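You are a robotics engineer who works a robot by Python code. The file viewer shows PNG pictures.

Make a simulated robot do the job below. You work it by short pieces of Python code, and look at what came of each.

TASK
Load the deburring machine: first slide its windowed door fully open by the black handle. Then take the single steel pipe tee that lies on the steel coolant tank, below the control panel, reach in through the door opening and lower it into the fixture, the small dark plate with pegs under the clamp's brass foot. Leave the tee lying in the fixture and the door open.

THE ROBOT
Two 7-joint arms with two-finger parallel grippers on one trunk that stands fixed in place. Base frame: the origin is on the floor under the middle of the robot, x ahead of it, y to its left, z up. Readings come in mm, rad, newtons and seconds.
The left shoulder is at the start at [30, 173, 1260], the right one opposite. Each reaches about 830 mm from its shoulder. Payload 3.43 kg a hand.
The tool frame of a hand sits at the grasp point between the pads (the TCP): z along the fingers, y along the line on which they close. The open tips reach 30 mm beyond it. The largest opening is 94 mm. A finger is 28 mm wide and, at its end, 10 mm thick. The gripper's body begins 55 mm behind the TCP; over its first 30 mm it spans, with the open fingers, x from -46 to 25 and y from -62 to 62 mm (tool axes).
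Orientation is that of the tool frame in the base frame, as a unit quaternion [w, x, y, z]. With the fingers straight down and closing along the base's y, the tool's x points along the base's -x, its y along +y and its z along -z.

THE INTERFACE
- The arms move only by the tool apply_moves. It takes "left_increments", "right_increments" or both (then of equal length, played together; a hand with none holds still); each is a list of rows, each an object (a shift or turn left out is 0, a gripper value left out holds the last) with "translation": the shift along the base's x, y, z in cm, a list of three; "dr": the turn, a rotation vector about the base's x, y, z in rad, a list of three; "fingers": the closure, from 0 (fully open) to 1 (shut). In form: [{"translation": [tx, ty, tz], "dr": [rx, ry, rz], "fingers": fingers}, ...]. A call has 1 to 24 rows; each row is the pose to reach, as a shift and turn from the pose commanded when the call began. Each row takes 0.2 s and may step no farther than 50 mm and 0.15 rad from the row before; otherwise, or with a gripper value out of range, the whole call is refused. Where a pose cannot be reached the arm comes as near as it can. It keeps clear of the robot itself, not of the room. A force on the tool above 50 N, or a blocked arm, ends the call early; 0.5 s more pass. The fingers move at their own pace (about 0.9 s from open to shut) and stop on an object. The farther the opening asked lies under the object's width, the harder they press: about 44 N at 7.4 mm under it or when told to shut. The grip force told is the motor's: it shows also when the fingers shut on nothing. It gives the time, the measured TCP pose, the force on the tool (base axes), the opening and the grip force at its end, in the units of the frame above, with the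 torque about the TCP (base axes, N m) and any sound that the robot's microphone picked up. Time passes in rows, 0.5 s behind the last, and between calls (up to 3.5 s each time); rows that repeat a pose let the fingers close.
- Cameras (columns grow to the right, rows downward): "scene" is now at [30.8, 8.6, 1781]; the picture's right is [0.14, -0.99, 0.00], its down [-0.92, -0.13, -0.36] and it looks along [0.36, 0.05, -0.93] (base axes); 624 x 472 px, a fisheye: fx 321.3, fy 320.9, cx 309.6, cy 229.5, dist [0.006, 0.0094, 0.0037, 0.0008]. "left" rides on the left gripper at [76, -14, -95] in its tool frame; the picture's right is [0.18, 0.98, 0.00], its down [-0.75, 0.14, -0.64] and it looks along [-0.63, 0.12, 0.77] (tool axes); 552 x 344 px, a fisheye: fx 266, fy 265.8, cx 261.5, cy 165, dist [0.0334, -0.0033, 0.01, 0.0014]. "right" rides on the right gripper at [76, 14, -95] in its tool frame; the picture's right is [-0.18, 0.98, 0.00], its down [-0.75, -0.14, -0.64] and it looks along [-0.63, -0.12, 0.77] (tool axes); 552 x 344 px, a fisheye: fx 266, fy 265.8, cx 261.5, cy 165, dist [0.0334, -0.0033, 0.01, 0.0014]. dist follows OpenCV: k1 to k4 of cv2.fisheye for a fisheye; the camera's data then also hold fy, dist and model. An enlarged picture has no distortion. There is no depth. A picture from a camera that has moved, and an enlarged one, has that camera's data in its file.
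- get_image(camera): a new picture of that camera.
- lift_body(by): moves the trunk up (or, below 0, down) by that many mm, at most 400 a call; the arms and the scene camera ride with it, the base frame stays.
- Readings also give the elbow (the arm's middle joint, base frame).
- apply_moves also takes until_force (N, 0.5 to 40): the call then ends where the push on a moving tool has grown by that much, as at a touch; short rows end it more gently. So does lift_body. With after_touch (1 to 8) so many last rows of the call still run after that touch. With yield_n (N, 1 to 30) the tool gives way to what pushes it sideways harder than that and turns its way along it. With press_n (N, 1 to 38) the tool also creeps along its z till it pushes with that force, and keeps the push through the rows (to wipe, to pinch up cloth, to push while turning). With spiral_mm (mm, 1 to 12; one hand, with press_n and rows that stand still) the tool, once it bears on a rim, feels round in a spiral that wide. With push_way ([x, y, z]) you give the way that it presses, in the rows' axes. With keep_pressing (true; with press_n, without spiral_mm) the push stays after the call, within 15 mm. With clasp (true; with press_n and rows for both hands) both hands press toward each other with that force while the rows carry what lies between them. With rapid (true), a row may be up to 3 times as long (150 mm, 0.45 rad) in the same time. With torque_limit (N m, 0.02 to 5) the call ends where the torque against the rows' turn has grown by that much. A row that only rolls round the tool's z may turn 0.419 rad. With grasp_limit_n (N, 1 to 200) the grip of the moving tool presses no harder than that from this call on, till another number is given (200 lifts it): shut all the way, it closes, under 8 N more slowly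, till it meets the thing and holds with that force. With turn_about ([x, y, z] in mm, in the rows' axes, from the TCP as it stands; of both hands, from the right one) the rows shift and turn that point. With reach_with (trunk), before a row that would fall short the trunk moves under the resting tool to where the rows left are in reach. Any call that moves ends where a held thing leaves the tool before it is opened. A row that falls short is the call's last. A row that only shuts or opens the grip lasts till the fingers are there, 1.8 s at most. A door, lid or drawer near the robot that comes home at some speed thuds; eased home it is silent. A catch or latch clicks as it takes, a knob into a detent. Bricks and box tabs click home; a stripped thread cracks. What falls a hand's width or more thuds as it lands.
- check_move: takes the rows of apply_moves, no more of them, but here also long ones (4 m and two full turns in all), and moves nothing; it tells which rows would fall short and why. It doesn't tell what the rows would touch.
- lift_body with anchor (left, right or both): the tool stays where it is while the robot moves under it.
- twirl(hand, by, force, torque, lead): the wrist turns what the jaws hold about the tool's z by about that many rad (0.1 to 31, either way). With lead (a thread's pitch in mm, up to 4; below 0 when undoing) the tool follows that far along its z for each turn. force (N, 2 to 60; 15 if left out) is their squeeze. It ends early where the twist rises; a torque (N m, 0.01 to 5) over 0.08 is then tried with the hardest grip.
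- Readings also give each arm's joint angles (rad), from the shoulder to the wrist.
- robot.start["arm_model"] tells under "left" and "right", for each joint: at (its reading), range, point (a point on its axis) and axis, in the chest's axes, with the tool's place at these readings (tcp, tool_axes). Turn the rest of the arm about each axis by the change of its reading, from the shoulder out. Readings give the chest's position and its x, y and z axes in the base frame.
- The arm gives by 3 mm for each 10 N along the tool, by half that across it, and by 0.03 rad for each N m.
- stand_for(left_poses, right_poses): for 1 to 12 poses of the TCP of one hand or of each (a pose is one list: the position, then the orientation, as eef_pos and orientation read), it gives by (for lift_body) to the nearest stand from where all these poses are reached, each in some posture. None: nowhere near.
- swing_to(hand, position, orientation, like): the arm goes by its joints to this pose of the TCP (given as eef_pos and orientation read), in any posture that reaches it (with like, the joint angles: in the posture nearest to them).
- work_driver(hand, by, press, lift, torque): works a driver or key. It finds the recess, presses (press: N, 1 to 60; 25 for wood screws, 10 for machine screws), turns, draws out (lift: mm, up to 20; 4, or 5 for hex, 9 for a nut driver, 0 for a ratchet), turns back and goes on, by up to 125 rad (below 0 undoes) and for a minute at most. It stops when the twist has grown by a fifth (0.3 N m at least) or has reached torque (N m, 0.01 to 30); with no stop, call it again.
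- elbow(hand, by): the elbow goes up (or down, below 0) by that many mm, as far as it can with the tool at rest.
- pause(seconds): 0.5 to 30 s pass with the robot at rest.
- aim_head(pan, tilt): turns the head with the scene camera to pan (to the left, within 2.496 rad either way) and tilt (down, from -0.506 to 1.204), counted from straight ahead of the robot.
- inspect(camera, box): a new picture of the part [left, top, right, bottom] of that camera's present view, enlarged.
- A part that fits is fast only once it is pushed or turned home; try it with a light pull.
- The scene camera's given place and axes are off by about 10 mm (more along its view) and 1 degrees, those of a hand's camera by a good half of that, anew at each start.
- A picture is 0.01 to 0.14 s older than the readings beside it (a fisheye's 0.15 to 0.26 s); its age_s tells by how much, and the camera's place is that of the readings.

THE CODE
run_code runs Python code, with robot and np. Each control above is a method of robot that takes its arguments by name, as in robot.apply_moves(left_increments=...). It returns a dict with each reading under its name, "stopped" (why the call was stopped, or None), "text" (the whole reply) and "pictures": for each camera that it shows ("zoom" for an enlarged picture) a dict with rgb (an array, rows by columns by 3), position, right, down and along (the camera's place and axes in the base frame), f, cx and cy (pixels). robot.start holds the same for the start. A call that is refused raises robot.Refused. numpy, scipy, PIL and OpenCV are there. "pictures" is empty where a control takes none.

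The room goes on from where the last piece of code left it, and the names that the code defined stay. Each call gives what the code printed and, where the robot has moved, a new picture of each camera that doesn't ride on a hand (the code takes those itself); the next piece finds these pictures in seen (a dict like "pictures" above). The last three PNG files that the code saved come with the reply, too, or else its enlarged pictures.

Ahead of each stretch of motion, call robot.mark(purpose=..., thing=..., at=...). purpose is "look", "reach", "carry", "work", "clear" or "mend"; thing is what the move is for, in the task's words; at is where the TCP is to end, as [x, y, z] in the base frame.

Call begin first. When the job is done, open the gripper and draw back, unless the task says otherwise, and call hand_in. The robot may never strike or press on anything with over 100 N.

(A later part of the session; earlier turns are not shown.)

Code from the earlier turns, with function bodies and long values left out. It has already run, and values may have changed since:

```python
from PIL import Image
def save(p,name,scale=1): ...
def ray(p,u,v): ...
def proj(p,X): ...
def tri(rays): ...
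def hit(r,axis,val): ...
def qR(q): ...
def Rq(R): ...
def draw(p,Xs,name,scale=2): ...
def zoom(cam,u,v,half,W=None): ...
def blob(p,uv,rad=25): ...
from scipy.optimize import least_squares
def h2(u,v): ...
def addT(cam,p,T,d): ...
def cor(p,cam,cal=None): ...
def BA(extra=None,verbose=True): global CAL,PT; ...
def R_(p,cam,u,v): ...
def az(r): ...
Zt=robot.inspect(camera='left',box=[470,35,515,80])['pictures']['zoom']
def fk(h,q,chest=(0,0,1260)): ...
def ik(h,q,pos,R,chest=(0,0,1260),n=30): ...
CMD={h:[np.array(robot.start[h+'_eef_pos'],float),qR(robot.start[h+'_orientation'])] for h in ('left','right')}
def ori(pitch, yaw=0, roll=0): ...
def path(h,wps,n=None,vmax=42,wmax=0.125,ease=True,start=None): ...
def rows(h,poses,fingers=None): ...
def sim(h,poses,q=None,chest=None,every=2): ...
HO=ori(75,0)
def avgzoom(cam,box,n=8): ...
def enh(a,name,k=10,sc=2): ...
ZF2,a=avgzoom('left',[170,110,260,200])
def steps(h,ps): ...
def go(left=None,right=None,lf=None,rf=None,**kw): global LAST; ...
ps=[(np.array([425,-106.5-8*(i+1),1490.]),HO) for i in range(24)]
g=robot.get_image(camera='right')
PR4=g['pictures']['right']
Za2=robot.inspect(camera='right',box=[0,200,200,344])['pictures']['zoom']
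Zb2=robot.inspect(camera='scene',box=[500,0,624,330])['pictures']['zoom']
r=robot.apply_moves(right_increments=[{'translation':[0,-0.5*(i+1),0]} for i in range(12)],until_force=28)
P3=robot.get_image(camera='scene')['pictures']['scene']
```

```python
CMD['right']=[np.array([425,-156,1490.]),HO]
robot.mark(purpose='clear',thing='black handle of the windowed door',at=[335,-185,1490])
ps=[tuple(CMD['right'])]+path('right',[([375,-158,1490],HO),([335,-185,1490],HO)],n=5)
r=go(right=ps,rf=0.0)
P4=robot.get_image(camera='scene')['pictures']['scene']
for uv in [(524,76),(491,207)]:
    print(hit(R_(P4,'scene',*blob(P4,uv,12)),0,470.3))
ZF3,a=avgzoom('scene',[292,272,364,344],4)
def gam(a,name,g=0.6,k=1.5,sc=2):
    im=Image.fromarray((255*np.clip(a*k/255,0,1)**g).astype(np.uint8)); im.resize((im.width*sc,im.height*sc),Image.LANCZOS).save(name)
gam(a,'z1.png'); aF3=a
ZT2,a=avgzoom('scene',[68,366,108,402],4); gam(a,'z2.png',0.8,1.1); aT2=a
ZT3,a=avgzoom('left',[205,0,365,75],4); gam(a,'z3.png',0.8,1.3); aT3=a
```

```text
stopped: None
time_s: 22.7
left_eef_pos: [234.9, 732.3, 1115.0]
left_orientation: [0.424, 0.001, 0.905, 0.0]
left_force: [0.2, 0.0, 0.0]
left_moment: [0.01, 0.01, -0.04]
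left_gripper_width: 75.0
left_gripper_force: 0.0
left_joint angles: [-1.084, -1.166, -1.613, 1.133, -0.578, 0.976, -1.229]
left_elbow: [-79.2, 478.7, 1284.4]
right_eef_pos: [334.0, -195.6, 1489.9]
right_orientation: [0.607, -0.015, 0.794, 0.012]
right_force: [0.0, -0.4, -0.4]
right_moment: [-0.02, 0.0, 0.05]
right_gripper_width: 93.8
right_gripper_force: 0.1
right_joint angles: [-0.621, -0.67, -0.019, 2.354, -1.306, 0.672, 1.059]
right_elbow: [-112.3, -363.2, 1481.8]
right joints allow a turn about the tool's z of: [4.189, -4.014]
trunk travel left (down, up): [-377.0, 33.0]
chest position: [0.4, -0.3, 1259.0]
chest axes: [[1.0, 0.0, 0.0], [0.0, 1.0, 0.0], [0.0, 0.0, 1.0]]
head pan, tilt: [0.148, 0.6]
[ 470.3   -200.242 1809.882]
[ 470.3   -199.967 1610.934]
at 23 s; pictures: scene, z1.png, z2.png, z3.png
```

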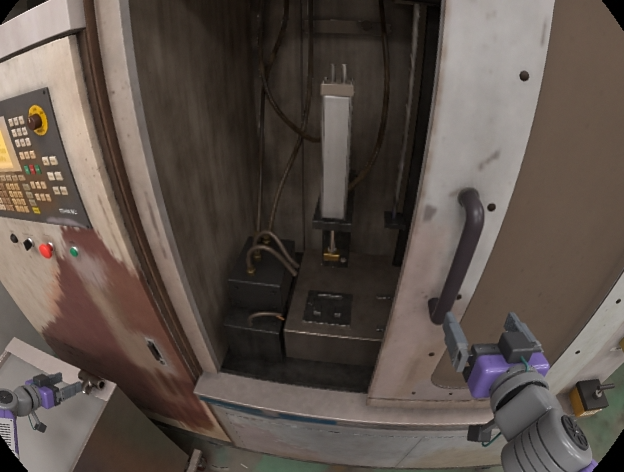

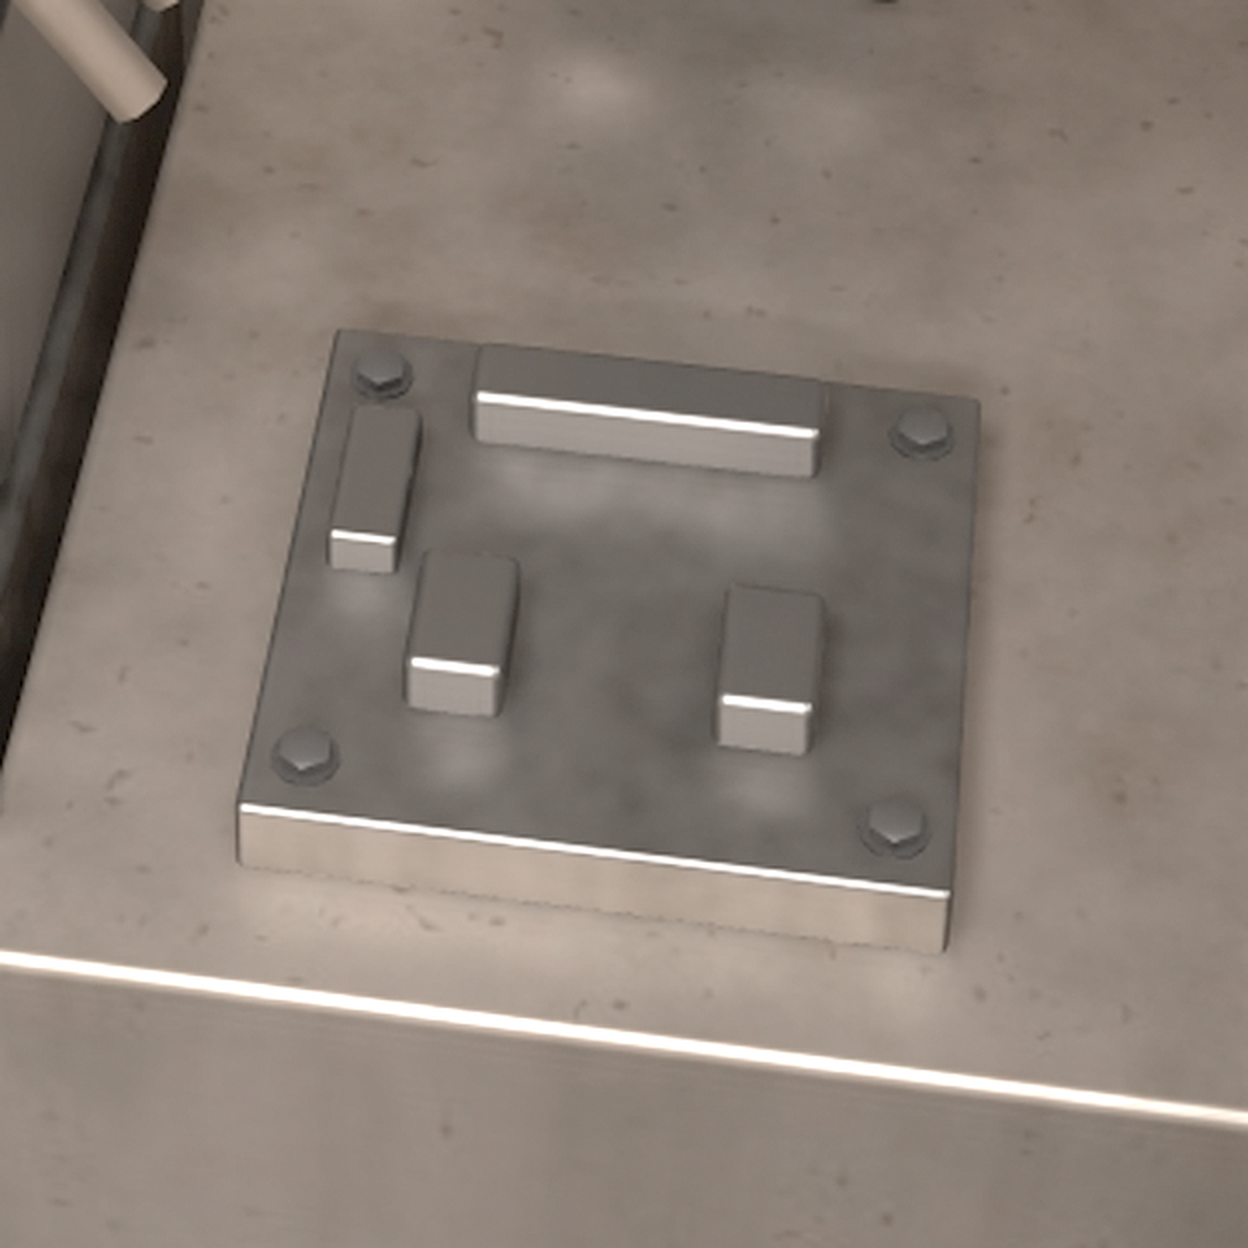

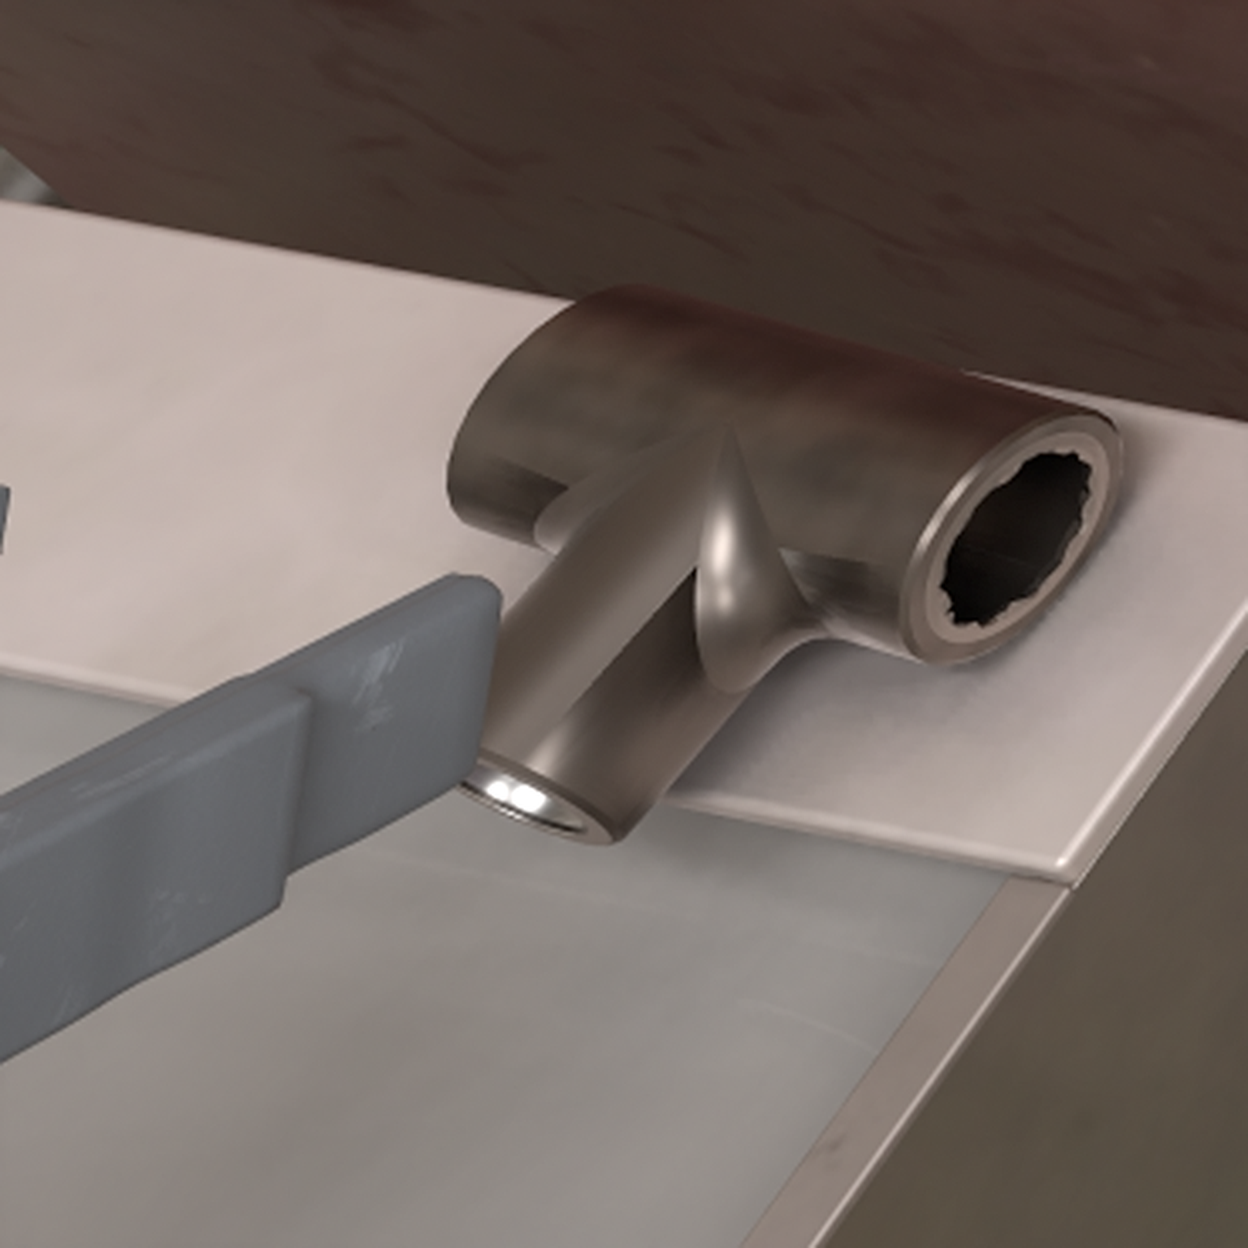

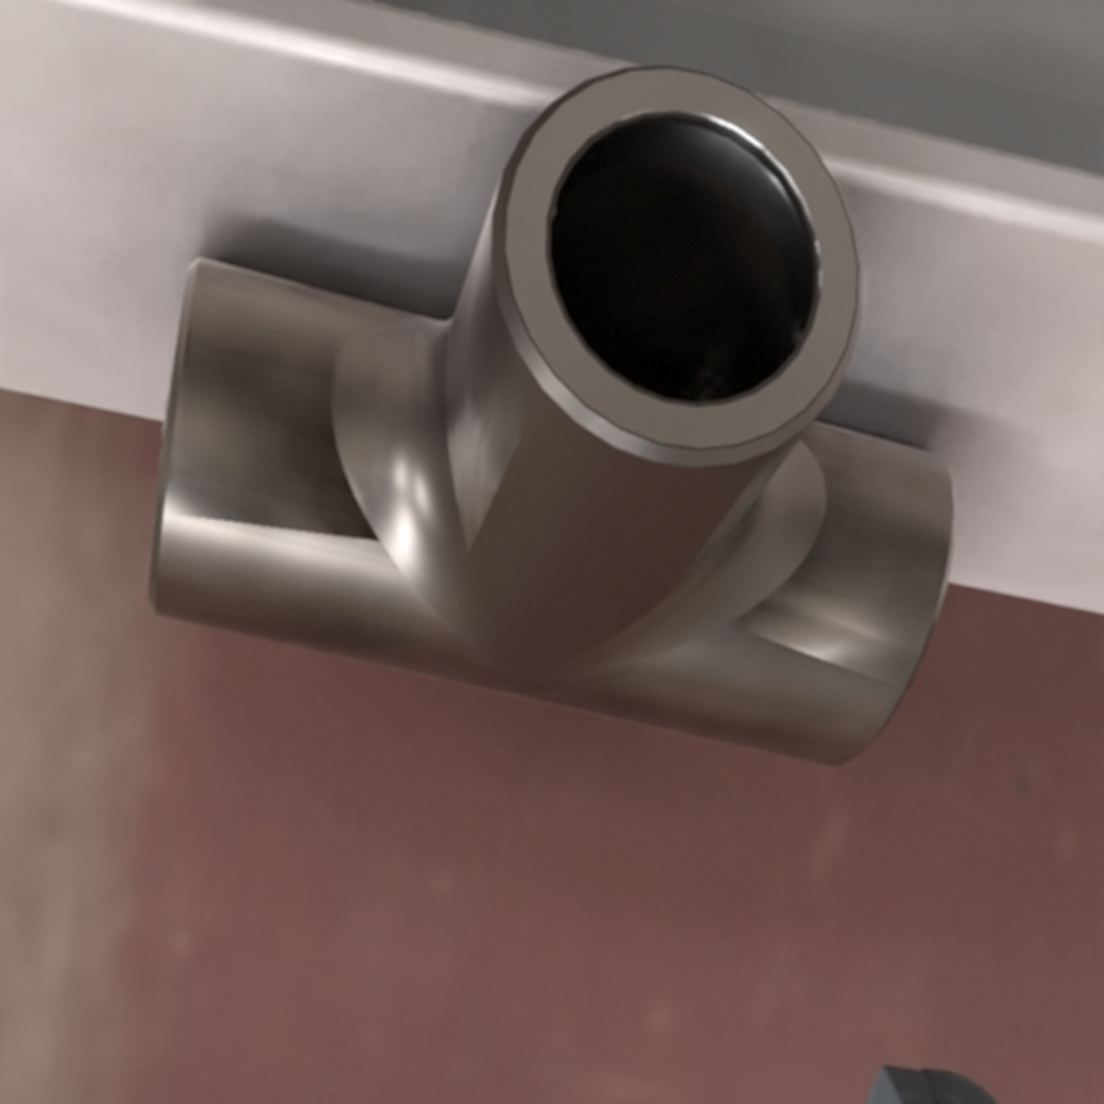

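```python
def linedist(r,p,a):
    n=np.cross(r[1],a); return abs((p-r[0])@n)/np.linalg.norm(n)
TH=np.linspace(0,2*np.pi,721)
def circ(c,a,rad,th=TH):
    u=np.cross(a,[0,0,1.]); u/=np.linalg.norm(u); v=np.cross(u,a)
    return c+rad*(np.outer(np.cos(th),u)+np.outer(np.sin(th),v))
def circdist(r,c,a,rad):
    d=np.linalg.norm(np.cross(circ(c,a,rad)-r[0],r[1]),axis=1).min()
    X=r[0]+r[1]*((c-r[0])@a)/(r[1]@a)
    return d*np.sign(np.linalg.norm(X-c)-rad)
D=[(ZT3,'left',1.0,{'run':[(215,259),(440,318),(830,425),(925,450),(160,615),(510,692),(830,765)],'br':[(455,312),(492,205)],
  'brim':[(493,240),(530,372),(610,443),(700,467),(790,440),(845,362)],
  'bface':[(505,235),(548,360),(690,449),(800,405),(855,310),(835,190),(740,92),(660,69),(570,100)],
  'bore':[(551,240),(600,357),(700,404),(790,357),(820,270),(760,148),(670,112),(590,143)],
  'r-':[(165,420),(149,590)],'r+':[(953,510),(940,610),(890,720)]}),
 (ZT2,'scene',1.0,{'run':[(660,286),(1080,406),(480,530),(540,548),(850,641),(920,660)],'br':[(550,562),(505,612),(760,680),(630,830)],
  'r-':[(901,625),(950,664),(1090,408),(1000,443)],'r+':[(447,485),(490,378),(600,292)],'bface':[(465,790),(540,830),(605,844)]}),
 (Zt,'left',1.0,{'run':[(210,697),(540,816),(400,496),(445,511),(710,606),(750,622)],'br':[(470,494),(595,357),(845,415),(690,583)],
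  'r-':[(405,530),(350,630),(250,690),(370,488)],'r+':[(780,665),(740,740),(620,812)],'bface':[(640,343),(740,359),(840,391)]})]
def teeres(x,D):
    c=x[:3]; yaw=x[3]; R,Lr,Lb,Rb,ch,rb=x[4:10]
    ar=np.array([-np.sin(yaw),np.cos(yaw),0]); ab=-np.array([np.cos(yaw),np.sin(yaw),0]); out=[]
    for j,(p,cam,w,d) in enumerate(D):
        off=x[10+3*j:13+3*j]; out+=list(off/(1.0 if j==0 else 2.5)*0.3)
        for k,l in d.items():
            for uv in l:
                r=R_(p,cam,*h2(*uv)); r=(r[0]+off,r[1])
                if k=='run': e=linedist(r,c,ar)-R
                elif k=='br': e=linedist(r,c,ab)-Rb
                elif k=='brim': e=circdist(r,c+ab*(Lb-ch),ab,Rb)
                elif k=='bface': e=circdist(r,c+ab*Lb,ab,Rb-ch)
                elif k=='bore': e=circdist(r,c+ab*Lb,ab,rb)
                elif k=='r-': e=circdist(r,c-ar*(Lr-ch),ar,R)
                elif k=='r+': e=circdist(r,c+ar*(Lr-ch),ar,R)
                out.append(e*w)
    return np.array(out)
s=least_squares(teeres,np.r_[313,733,1015,0,21,48,55,21,1.5,15,np.zeros(9)],args=(D,),diff_step=1e-4,x_scale=np.r_[1,1,1,.02,np.ones(15)])
TEE=s.x; print(s.x, np.degrees(s.x[3])); print(s.fun)
print('strip corner',tri([R_(ZT2,'scene',*h2(1062,863)),R_(Zt,'left',*h2(218,328))]))
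print('strip edges',[hit(R_(ZT3,'left',*h2(*uv)),2,TEE[2]-TEE[4]) for uv in [(300,48),(1000,208),(50,400),(1050,602)]])
# fixture
def F(uv): return R_(ZF3,'scene',*h2(*uv))
for n,a,b in [('plate FL',(241,805),(675,450)),('pegL l',(411,661),(495,594)),('pegL r',(499,671),(406,583)),('pegR l',(723,698),(161,548)),('pegR r',(811,707),(67,536)),('stop l',(332,534),(599,729)),('stop r',(395,540),(534,720)),('back l',(477,396),(460,866)),('back r',(819,433),(100,820))]:
    print(n,tri([F(a),R_(ZF2,'left',*h2(*b))]))
zp=1032
for n,b,t,bk in [('pegL',(450,712),(455,663),(472,553)),('pegR',(762,750),(767,699),(778,588)),('stop',(360,571),(364,534),(388,408)),('back',(645,459),(648,411),(655,362))]:
    B=hit(F(b),2,zp); T=hit(F(t),0,B[0]+1); K=hit(F(bk),2,T[2]); print(n,B,T,K)
print([hit(F(uv),2,zp) for uv in [(239,803),(951,892),(981,400),(337,330)]])
print([hit(F(uv),2,zp) for uv in [(404,704),(499,714),(716,742),(809,752),(328,566),(395,571),(473,438),(817,475)]])
```

```text
[ 318.068  744.072 1008.29    -0.071   18.816   48.51    51.963   18.949    1.529   13.5     -0.876   -0.192    0.271    2.528    2.792   -1.041    1.16
    0.427    1.41 ] -4.053807676638475
[-0.263 -0.058  0.081  0.824  0.991  0.831  0.897 -0.381 -0.653 -0.604 -0.072 -0.109 -0.18   0.314  0.196  0.237  0.227 -0.459  0.578  0.567  0.88  -0.035
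  0.076 -0.375 -0.611 -0.357 -0.213  0.071  0.321  0.562  0.041 -0.029 -0.379 -0.395 -0.283  0.408  0.102  0.327  0.704  0.466  0.303  0.335 -0.125  0.504
  0.079 -0.368 -0.313 -0.032 -0.212  0.075  0.059 -0.11  -0.383  0.073 -0.357  0.237  0.387 -0.584 -0.545 -0.245 -1.708 -1.934  1.255  0.139  0.051  0.169
 -0.472  0.617 -0.172 -0.01   0.081 -0.128 -0.021 -0.447 -0.22   0.5   -0.188  0.248 -0.027 -0.452 -0.381 -0.409 -0.3    0.245 -1.641  0.467]
strip corner (array([276.976, 667.097, 984.462]), [0.2911338527598951, 0.2911338527598223])
strip edges [array([276.542, 708.587, 989.474]), array([275.952, 781.695, 989.474]), array([342.144, 677.651, 989.474]), array([341.106, 824.768, 989.474])]
plate FL (array([ 686.938,  133.466, 1030.27 ]), [0.8360076430274952, 0.8360076430275813])
pegL l (array([ 715.804,  101.347, 1048.078]), [1.0894064701858142, 1.0894064701856463])
pegL r (array([ 719.66 ,   82.836, 1043.675]), [1.1825940563701742, 1.1825940563699535])
pegR l (array([ 716.384,   34.707, 1047.286]), [1.1367555438702635, 1.1367555438701733])
pegR r (array([ 717.045,   16.117, 1046.839]), [1.0976598679342442, 1.0976598679340823])
stop l (array([ 752.701,  124.186, 1043.099]), [1.266161211250833, 1.2661612112506464])
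stop r (array([ 754.147,  110.321, 1041.596]), [1.1183710365224746, 1.1183710365225228])
back l (array([ 793.336,   97.261, 1048.111]), [1.3207995321226675, 1.3207995321228598])
back r (array([ 795.134,   19.813, 1046.296]), [1.293394065131941, 1.2933940651320048])
pegL [ 715.258   92.859 1032.   ] [ 716.258   92.05  1046.836] [ 746.904   92.323 1046.836]
pegR [ 714.958   25.713 1032.   ] [ 715.958   25.465 1047.338] [ 746.416   25.4   1047.338]
stop [ 751.07   117.742 1032.   ] [ 752.07   116.973 1043.086] [ 789.657  117.005 1043.086]
back [ 793.026   58.366 1032.   ] [ 794.026   58.272 1046.668] [ 809.175   58.137 1046.668]
[array([ 684.992,  133.752, 1032.   ]), array([ 684.336,  -15.744, 1032.   ]), array([ 822.249,  -16.554, 1032.   ]), array([ 822.356,  133.77 , 1032.   ])]
[array([ 715.942,  102.947, 1032.   ]), array([ 716.266,   82.367, 1032.   ]), array([ 715.636,   35.594, 1032.   ]), array([ 715.896,   15.766, 1032.   ]), array([ 751.447,  124.988, 1032.   ]), array([ 752.204,  110.055, 1032.   ]), array([ 793.615,   97.908, 1032.   ]), array([ 793.936,   19.323, 1032.   ])]
at 23 s; pictures: none, as the robot has not moved
```

```python
robot.mark(purpose='reach',thing='steel pipe tee on the coolant tank',at=[266,748,1031])
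GY=ori(50,-4)
r=go(left=path('left',[([254,747,1052],GY)],n=4))
ZT4,aT4=avgzoom('left',[170,10,370,160],3); gam(aT4,'z1.png',0.8,1.3)
ZT5,aT5=avgzoom('scene',[50,362,108,412],3); gam(aT5,'z2.png',0.8,1.1)
TL4=(np.array(r['left_eef_pos']),qR(r['left_orientation']))
```

```text
stopped: None
time_s: 24.0
left_eef_pos: [254.0, 745.2, 1052.5]
left_orientation: [0.426, 0.032, 0.904, -0.015]
left_force: [-0.3, 0.5, -0.1]
left_moment: [0.02, 0.03, -0.02]
left_gripper_width: 75.0
left_gripper_force: 0.1
left_joint angles: [-1.26, -1.297, -1.655, 0.867, -0.614, 1.075, -1.389]
left_elbow: [-30.2, 490.7, 1233.3]
right_eef_pos: [333.9, -195.7, 1490.3]
right_orientation: [0.607, -0.013, 0.794, 0.01]
right_force: [0.5, 0.5, 0.4]
right_moment: [-0.02, 0.03, 0.02]
right_gripper_width: 93.8
right_gripper_force: 0.1
right_joint angles: [-0.621, -0.67, -0.019, 2.354, -1.306, 0.672, 1.061]
right_elbow: [-110.2, -361.7, 1481.8]
left joints allow a turn about the tool's z of: [1.745, -4.712]
trunk travel left (down, up): [-377.0, 33.0]
chest position: [0.2, -0.5, 1259.0]
chest axes: [[1.0, 0.0, 0.0002], [0.0, 1.0, 0.0001], [-0.0002, -0.0001, 1.0]]
head pan, tilt: [0.148, 0.6]
at 24 s; pictures: scene, z1.png, z2.png
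```

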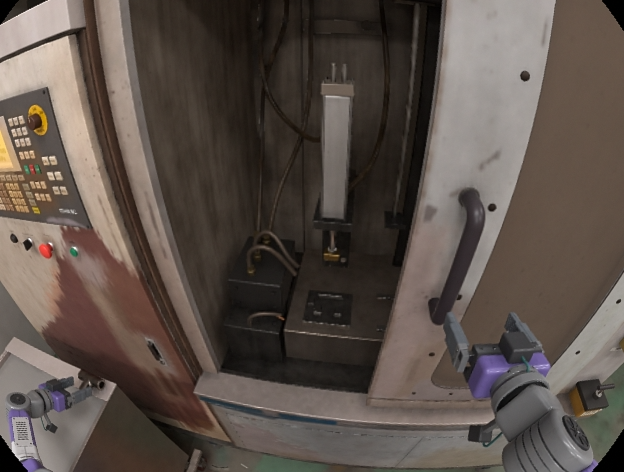

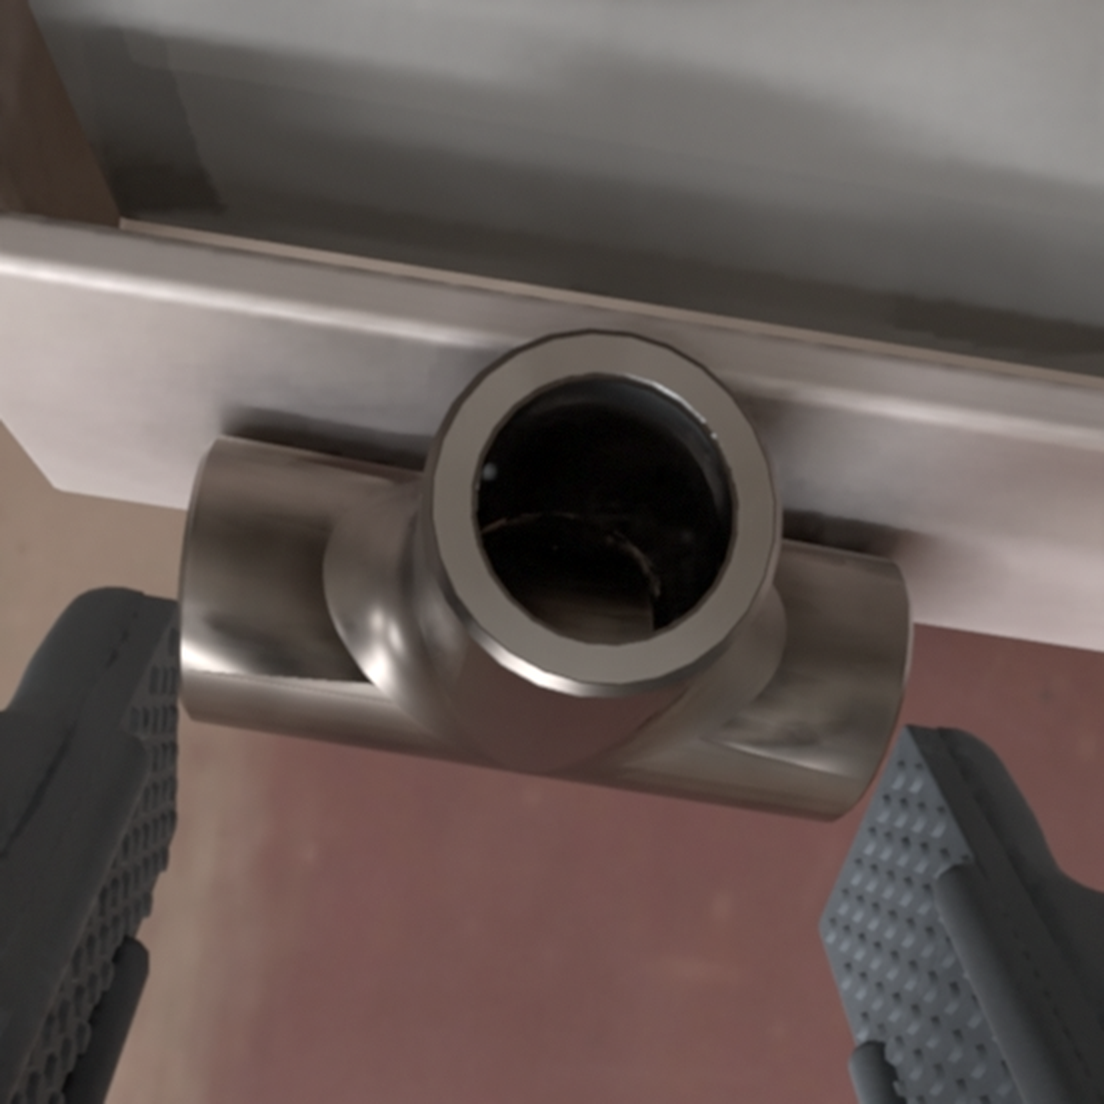

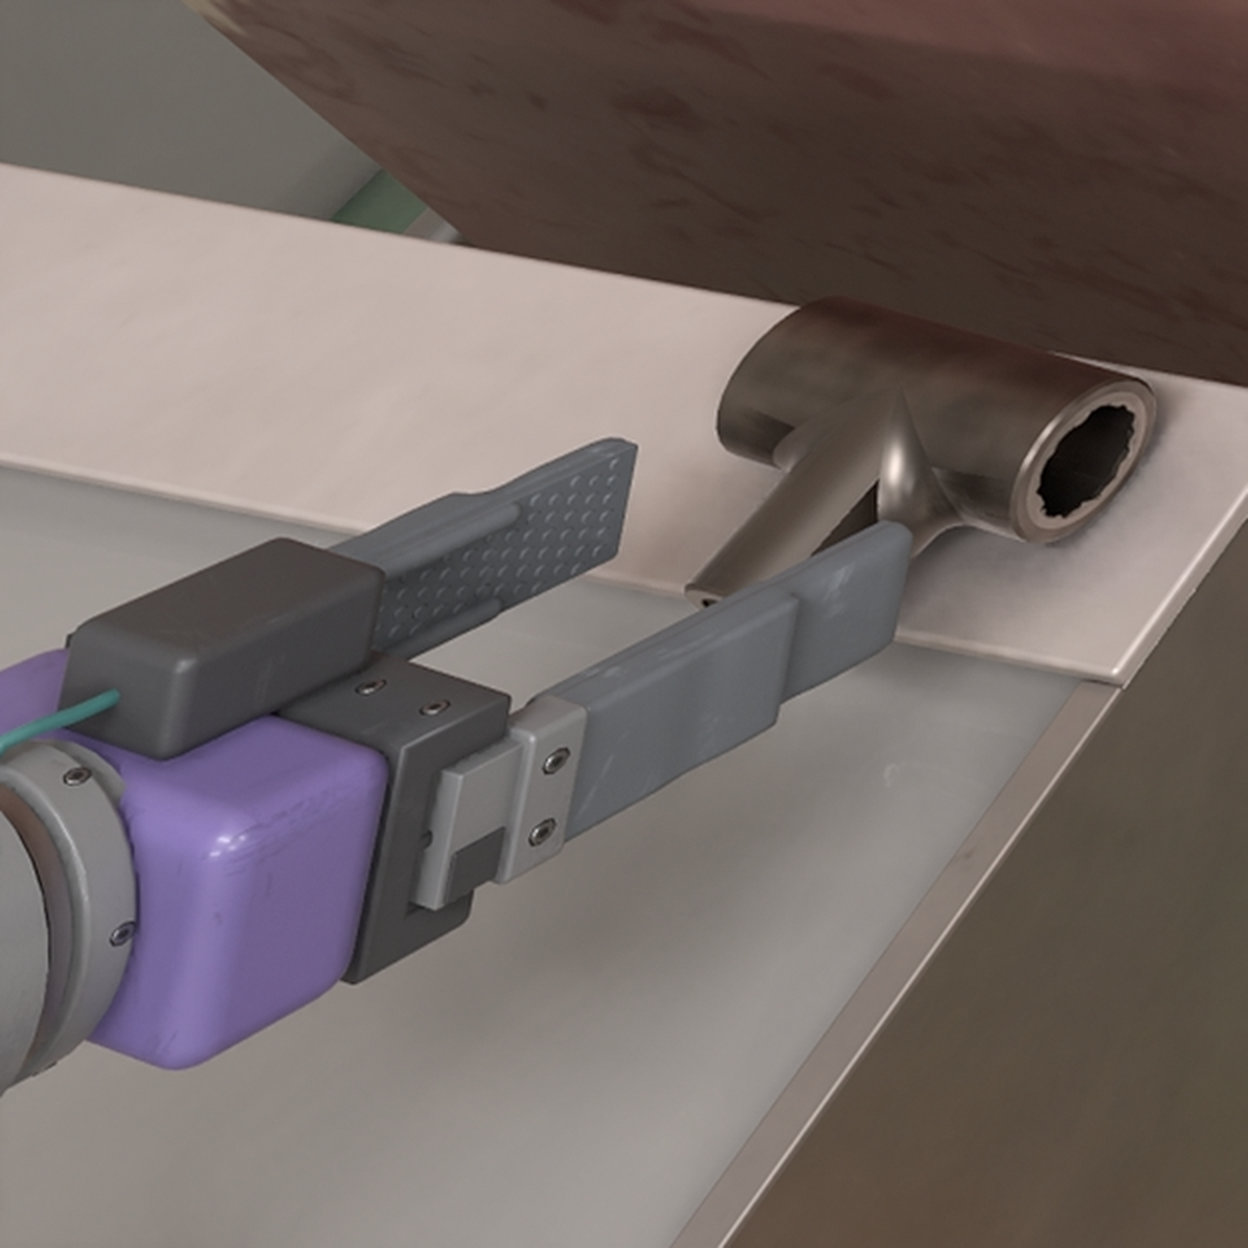

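```python
D4=(ZT4,'left',1.0,{'run':[(230,437),(415,469),(790,540),(885,559),(200,722),(530,773),(825,820)],
  'brim':[(421,490),(447,590),(510,670),(600,697),(690,680),(760,610),(783,520),(760,420),(680,352),(590,330),(500,357),(445,415)],
  'bore':[(473,500),(510,600),(600,645),(690,622),(736,520),(715,438),(660,388),(590,373),(520,403)],
  'r-':[(195,490),(179,600),(183,690)],'r+':[(912,640),(897,720),(865,790)]})
DD=[D4]+D
s=least_squares(teeres,np.r_[TEE[:10],np.zeros(12)],args=(DD,),x_scale=np.r_[1,1,1,.02,np.ones(18)],loss='soft_l1',f_scale=.4)
print(s.x, np.degrees(s.x[3])); print(s.fun)
TEE=s.x
def toolray(p,cam,uv,T):
    o,d=R_(p,cam,*h2(*uv)); return T[1].inv().apply(o-T[0]),T[1].inv().apply(d)
for n,p,c,uv,y in [('t++',ZT4,'left',(908,727),38),('t-+',ZT4,'left',(820,930),38),('t+-',ZT4,'left',(180,601),-38),('t--',ZT4,'left',(176,832),-38),('t-+',ZT5,'scene',(638,447),38),('t++',ZT5,'scene',(617,556),38),('ridge lo end',ZT4,'left',(952,866),38),('ridge up end',ZT4,'left',(868,1041),38),('ridge up',ZT5,'scene',(520,512),38),('ridge lo',ZT5,'scene',(500,605),38)]:
    print(n,c,hit(toolray(p,c,uv,TL4),1,y))
print('ridge sil',hit(toolray(ZT4,'left',(935,890),TL4),0,11.5),hit(toolray(ZT4,'left',(1010,1100),TL4),0,11.5),hit(toolray(ZT4,'left',(851,1062),TL4),0,-11.5),hit(toolray(ZT4,'left',(149,960),TL4),0,-11.5))
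def teepts(x,Rm=None):
    c=x[:3]; yaw=x[3]; R,Lr,Lb,Rb,ch,rb=x[4:10]
    ar=np.array([-np.sin(yaw),np.cos(yaw),0]); ab=-np.array([np.cos(yaw),np.sin(yaw),0]); th=np.linspace(0,6.28,40)
    return np.vstack([circ(c+ab*(Lb-ch),ab,Rb,th),circ(c+ab*Lb,ab,rb,th),circ(c-ar*(Lr-ch),ar,R,th),circ(c+ar*(Lr-ch),ar,R,th)])
draw(cor(ZT4,'left'),teepts(TEE)-TEE[10:13],'z1.png'); draw(cor(ZT3,'left'),teepts(TEE)-TEE[13:16],'z2.png'); draw(cor(ZT2,'scene'),teepts(TEE)-TEE[16:19],'z3.png')
```

```text
[ 316.855  744.197 1006.73    -0.072   18.79    48.017   49.738   18.884    1.305   13.66    -0.012   -0.087    0.165   -0.067   -0.013   -1.704    0.253
    0.526    0.092   -0.113    0.029    0.39 ] -4.1465460545828625
[-0.004 -0.026  0.05  -0.021  0.264  0.095 -0.079  0.025 -0.214 -0.236  0.237 -0.44   0.236 -0.061  0.192  0.063 -0.052  0.451 -0.178 -0.09   0.071  0.159
  0.217  0.263  0.212  0.454 -0.233 -0.09  -0.043  0.147  0.072 -0.076  0.143 -0.367  0.077  0.092 -0.191 -0.008 -0.002 -0.205 -0.008  0.182  0.07   0.147
  0.165 -0.137 -0.12  -0.076 -0.087 -0.275  0.089 -0.093 -0.058  0.08  -0.38   0.203  0.038  0.3   -0.372  0.109 -0.088 -0.266 -0.071 -0.123 -0.321 -0.262
 -0.015 -0.24   0.128 -0.034 -0.11  -0.235  0.446  0.14  -0.226  0.344  0.309  0.03   0.063  0.011  0.301  0.014  0.015  0.051  0.23   0.028  0.15   0.125
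  0.072 -0.174 -0.026 -0.02   0.148  0.108 -0.092 -0.168 -0.178 -0.198  0.332  0.108 -0.014  0.003  0.047 -0.415  0.533 -0.138  0.042  0.24   0.049  0.044
 -0.355 -0.143  0.607 -0.304  0.111 -0.08  -0.394 -0.086 -0.131 -0.174 -0.05   0.215  0.126]
t++ left [14.478 38.    27.84 ]
t-+ left [-12.63   38.     28.053]
t+- left [ 12.725 -38.     32.268]
t-- left [-15.071 -38.     31.982]
t-+ scene [-11.994  38.     30.542]
t++ scene [14.489 38.    30.492]
ridge lo end left [11.395 38.     6.497]
ridge up end left [-10.454  38.      6.056]
ridge up scene [-9.176 38.     5.829]
ridge lo scene [12.413 38.     5.364]
ridge sil [11.5   34.949  1.708] [ 11.5    33.212 -25.314] [-11.5    35.986   3.58 ] [-11.5   -35.133   4.386]
at 24 s; pictures: z1.png, z2.png, z3.png
```

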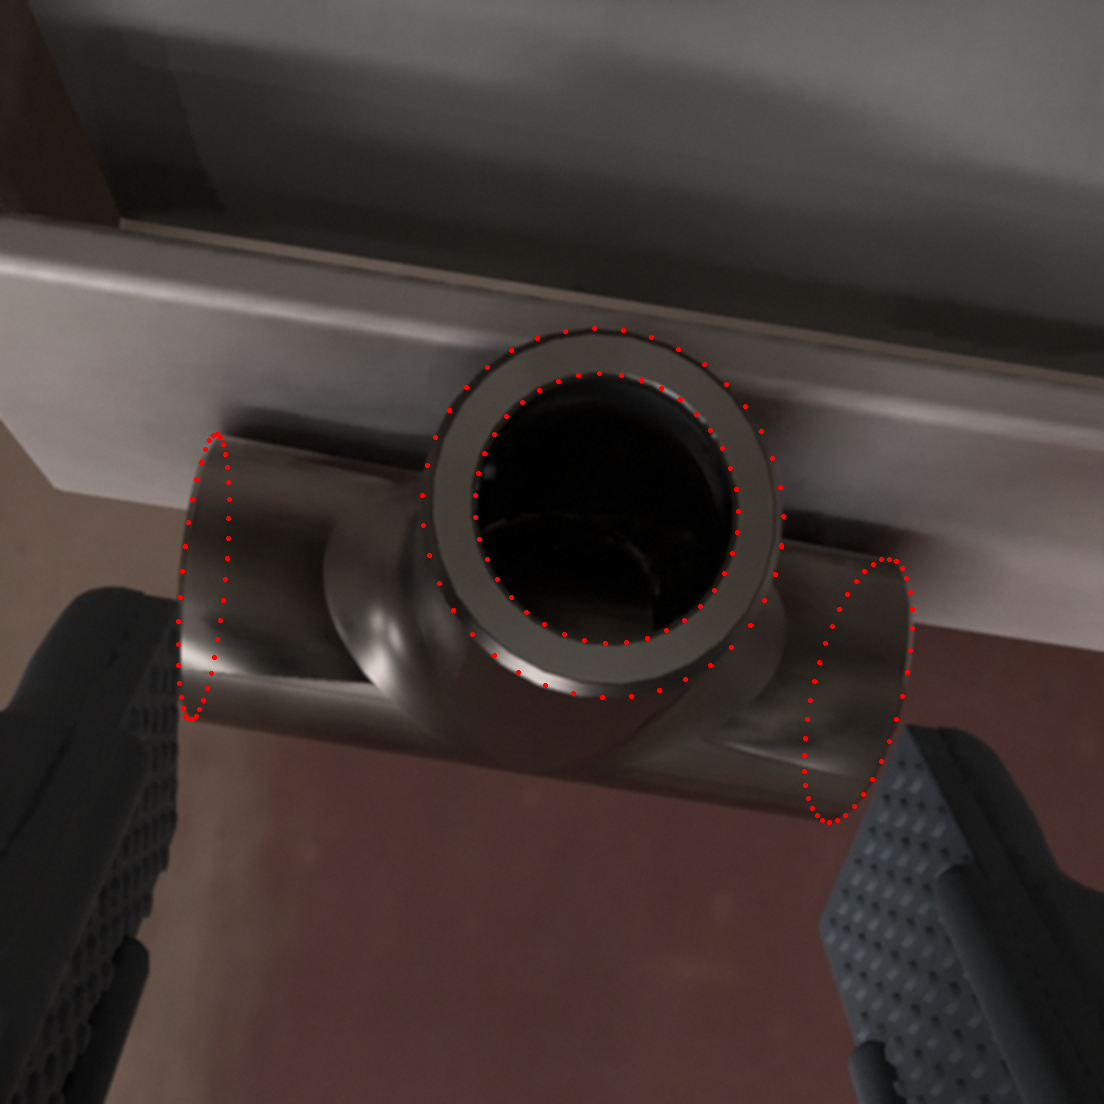

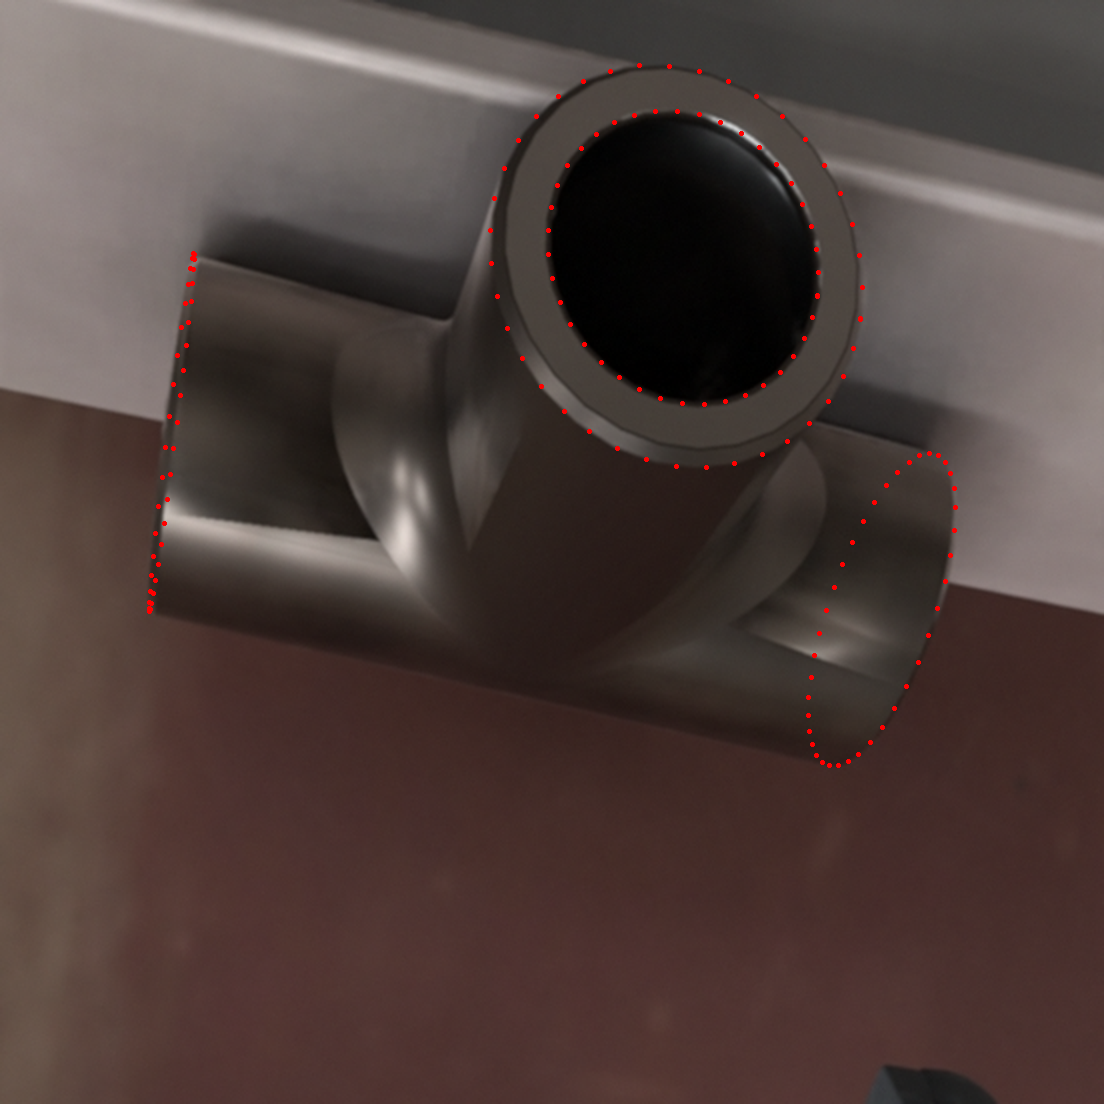

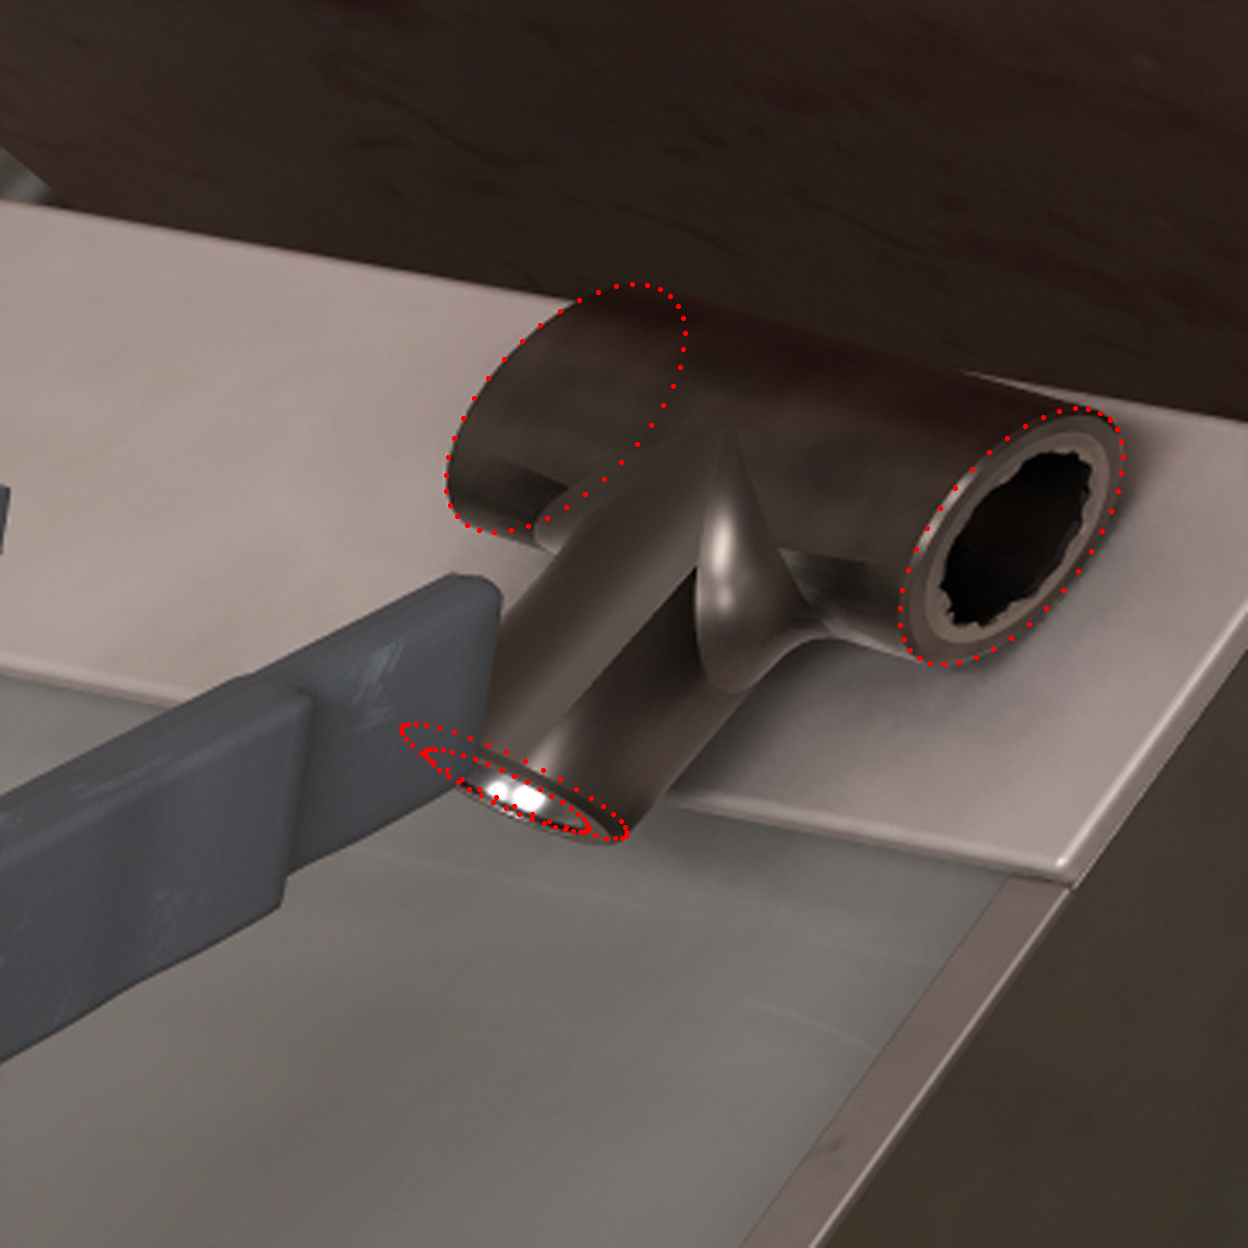

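```python
robot.mark(purpose='reach',thing='steel pipe tee on the coolant tank',at=[266,748,1029])
ps=path('left',[([266,749,1028.7],GY)],n=3); ps=ps+[ps[-1]]
r=go(left=ps,lf=[0.2,0.2,0.2,1.0])
ZT6,aT6=avgzoom('left',[170,40,370,200],3); gam(aT6,'z1.png',0.8,1.3)
ZT7,aT7=avgzoom('scene',[50,362,108,412],3); gam(aT7,'z2.png',0.8,1.1)
TL6=(np.array(r['left_eef_pos']),qR(r['left_orientation']))
```

```text
stopped: None
time_s: 25.9
left_eef_pos: [266.3, 747.8, 1028.3]
left_orientation: [0.426, 0.032, 0.904, -0.015]
left_force: [-0.3, 0.0, 0.0]
left_moment: [0.02, 0.01, -0.06]
left_gripper_width: 37.7
left_gripper_force: 43.9
left_joint angles: [-1.321, -1.34, -1.669, 0.789, -0.628, 1.073, -1.422]
left_elbow: [-12.4, 495.2, 1214.9]
right_eef_pos: [334.1, -195.6, 1490.2]
right_orientation: [0.607, -0.013, 0.794, 0.01]
right_force: [0.4, 0.0, -0.4]
right_moment: [-0.03, -0.01, 0.03]
right_gripper_width: 93.8
right_gripper_force: 0.1
right_joint angles: [-0.621, -0.67, -0.019, 2.354, -1.306, 0.672, 1.061]
right_elbow: [-110.2, -361.7, 1481.8]
left joints allow a turn about the tool's z of: [1.571, -4.712]
trunk travel left (down, up): [-377.0, 33.0]
chest position: [0.4, -0.3, 1259.0]
chest axes: [[1.0, 0.0, 0.0], [0.0, 1.0, 0.0], [0.0, 0.0, 1.0]]
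head pan, tilt: [0.148, 0.6]
at 26 s; pictures: scene, z1.png, z2.png
```

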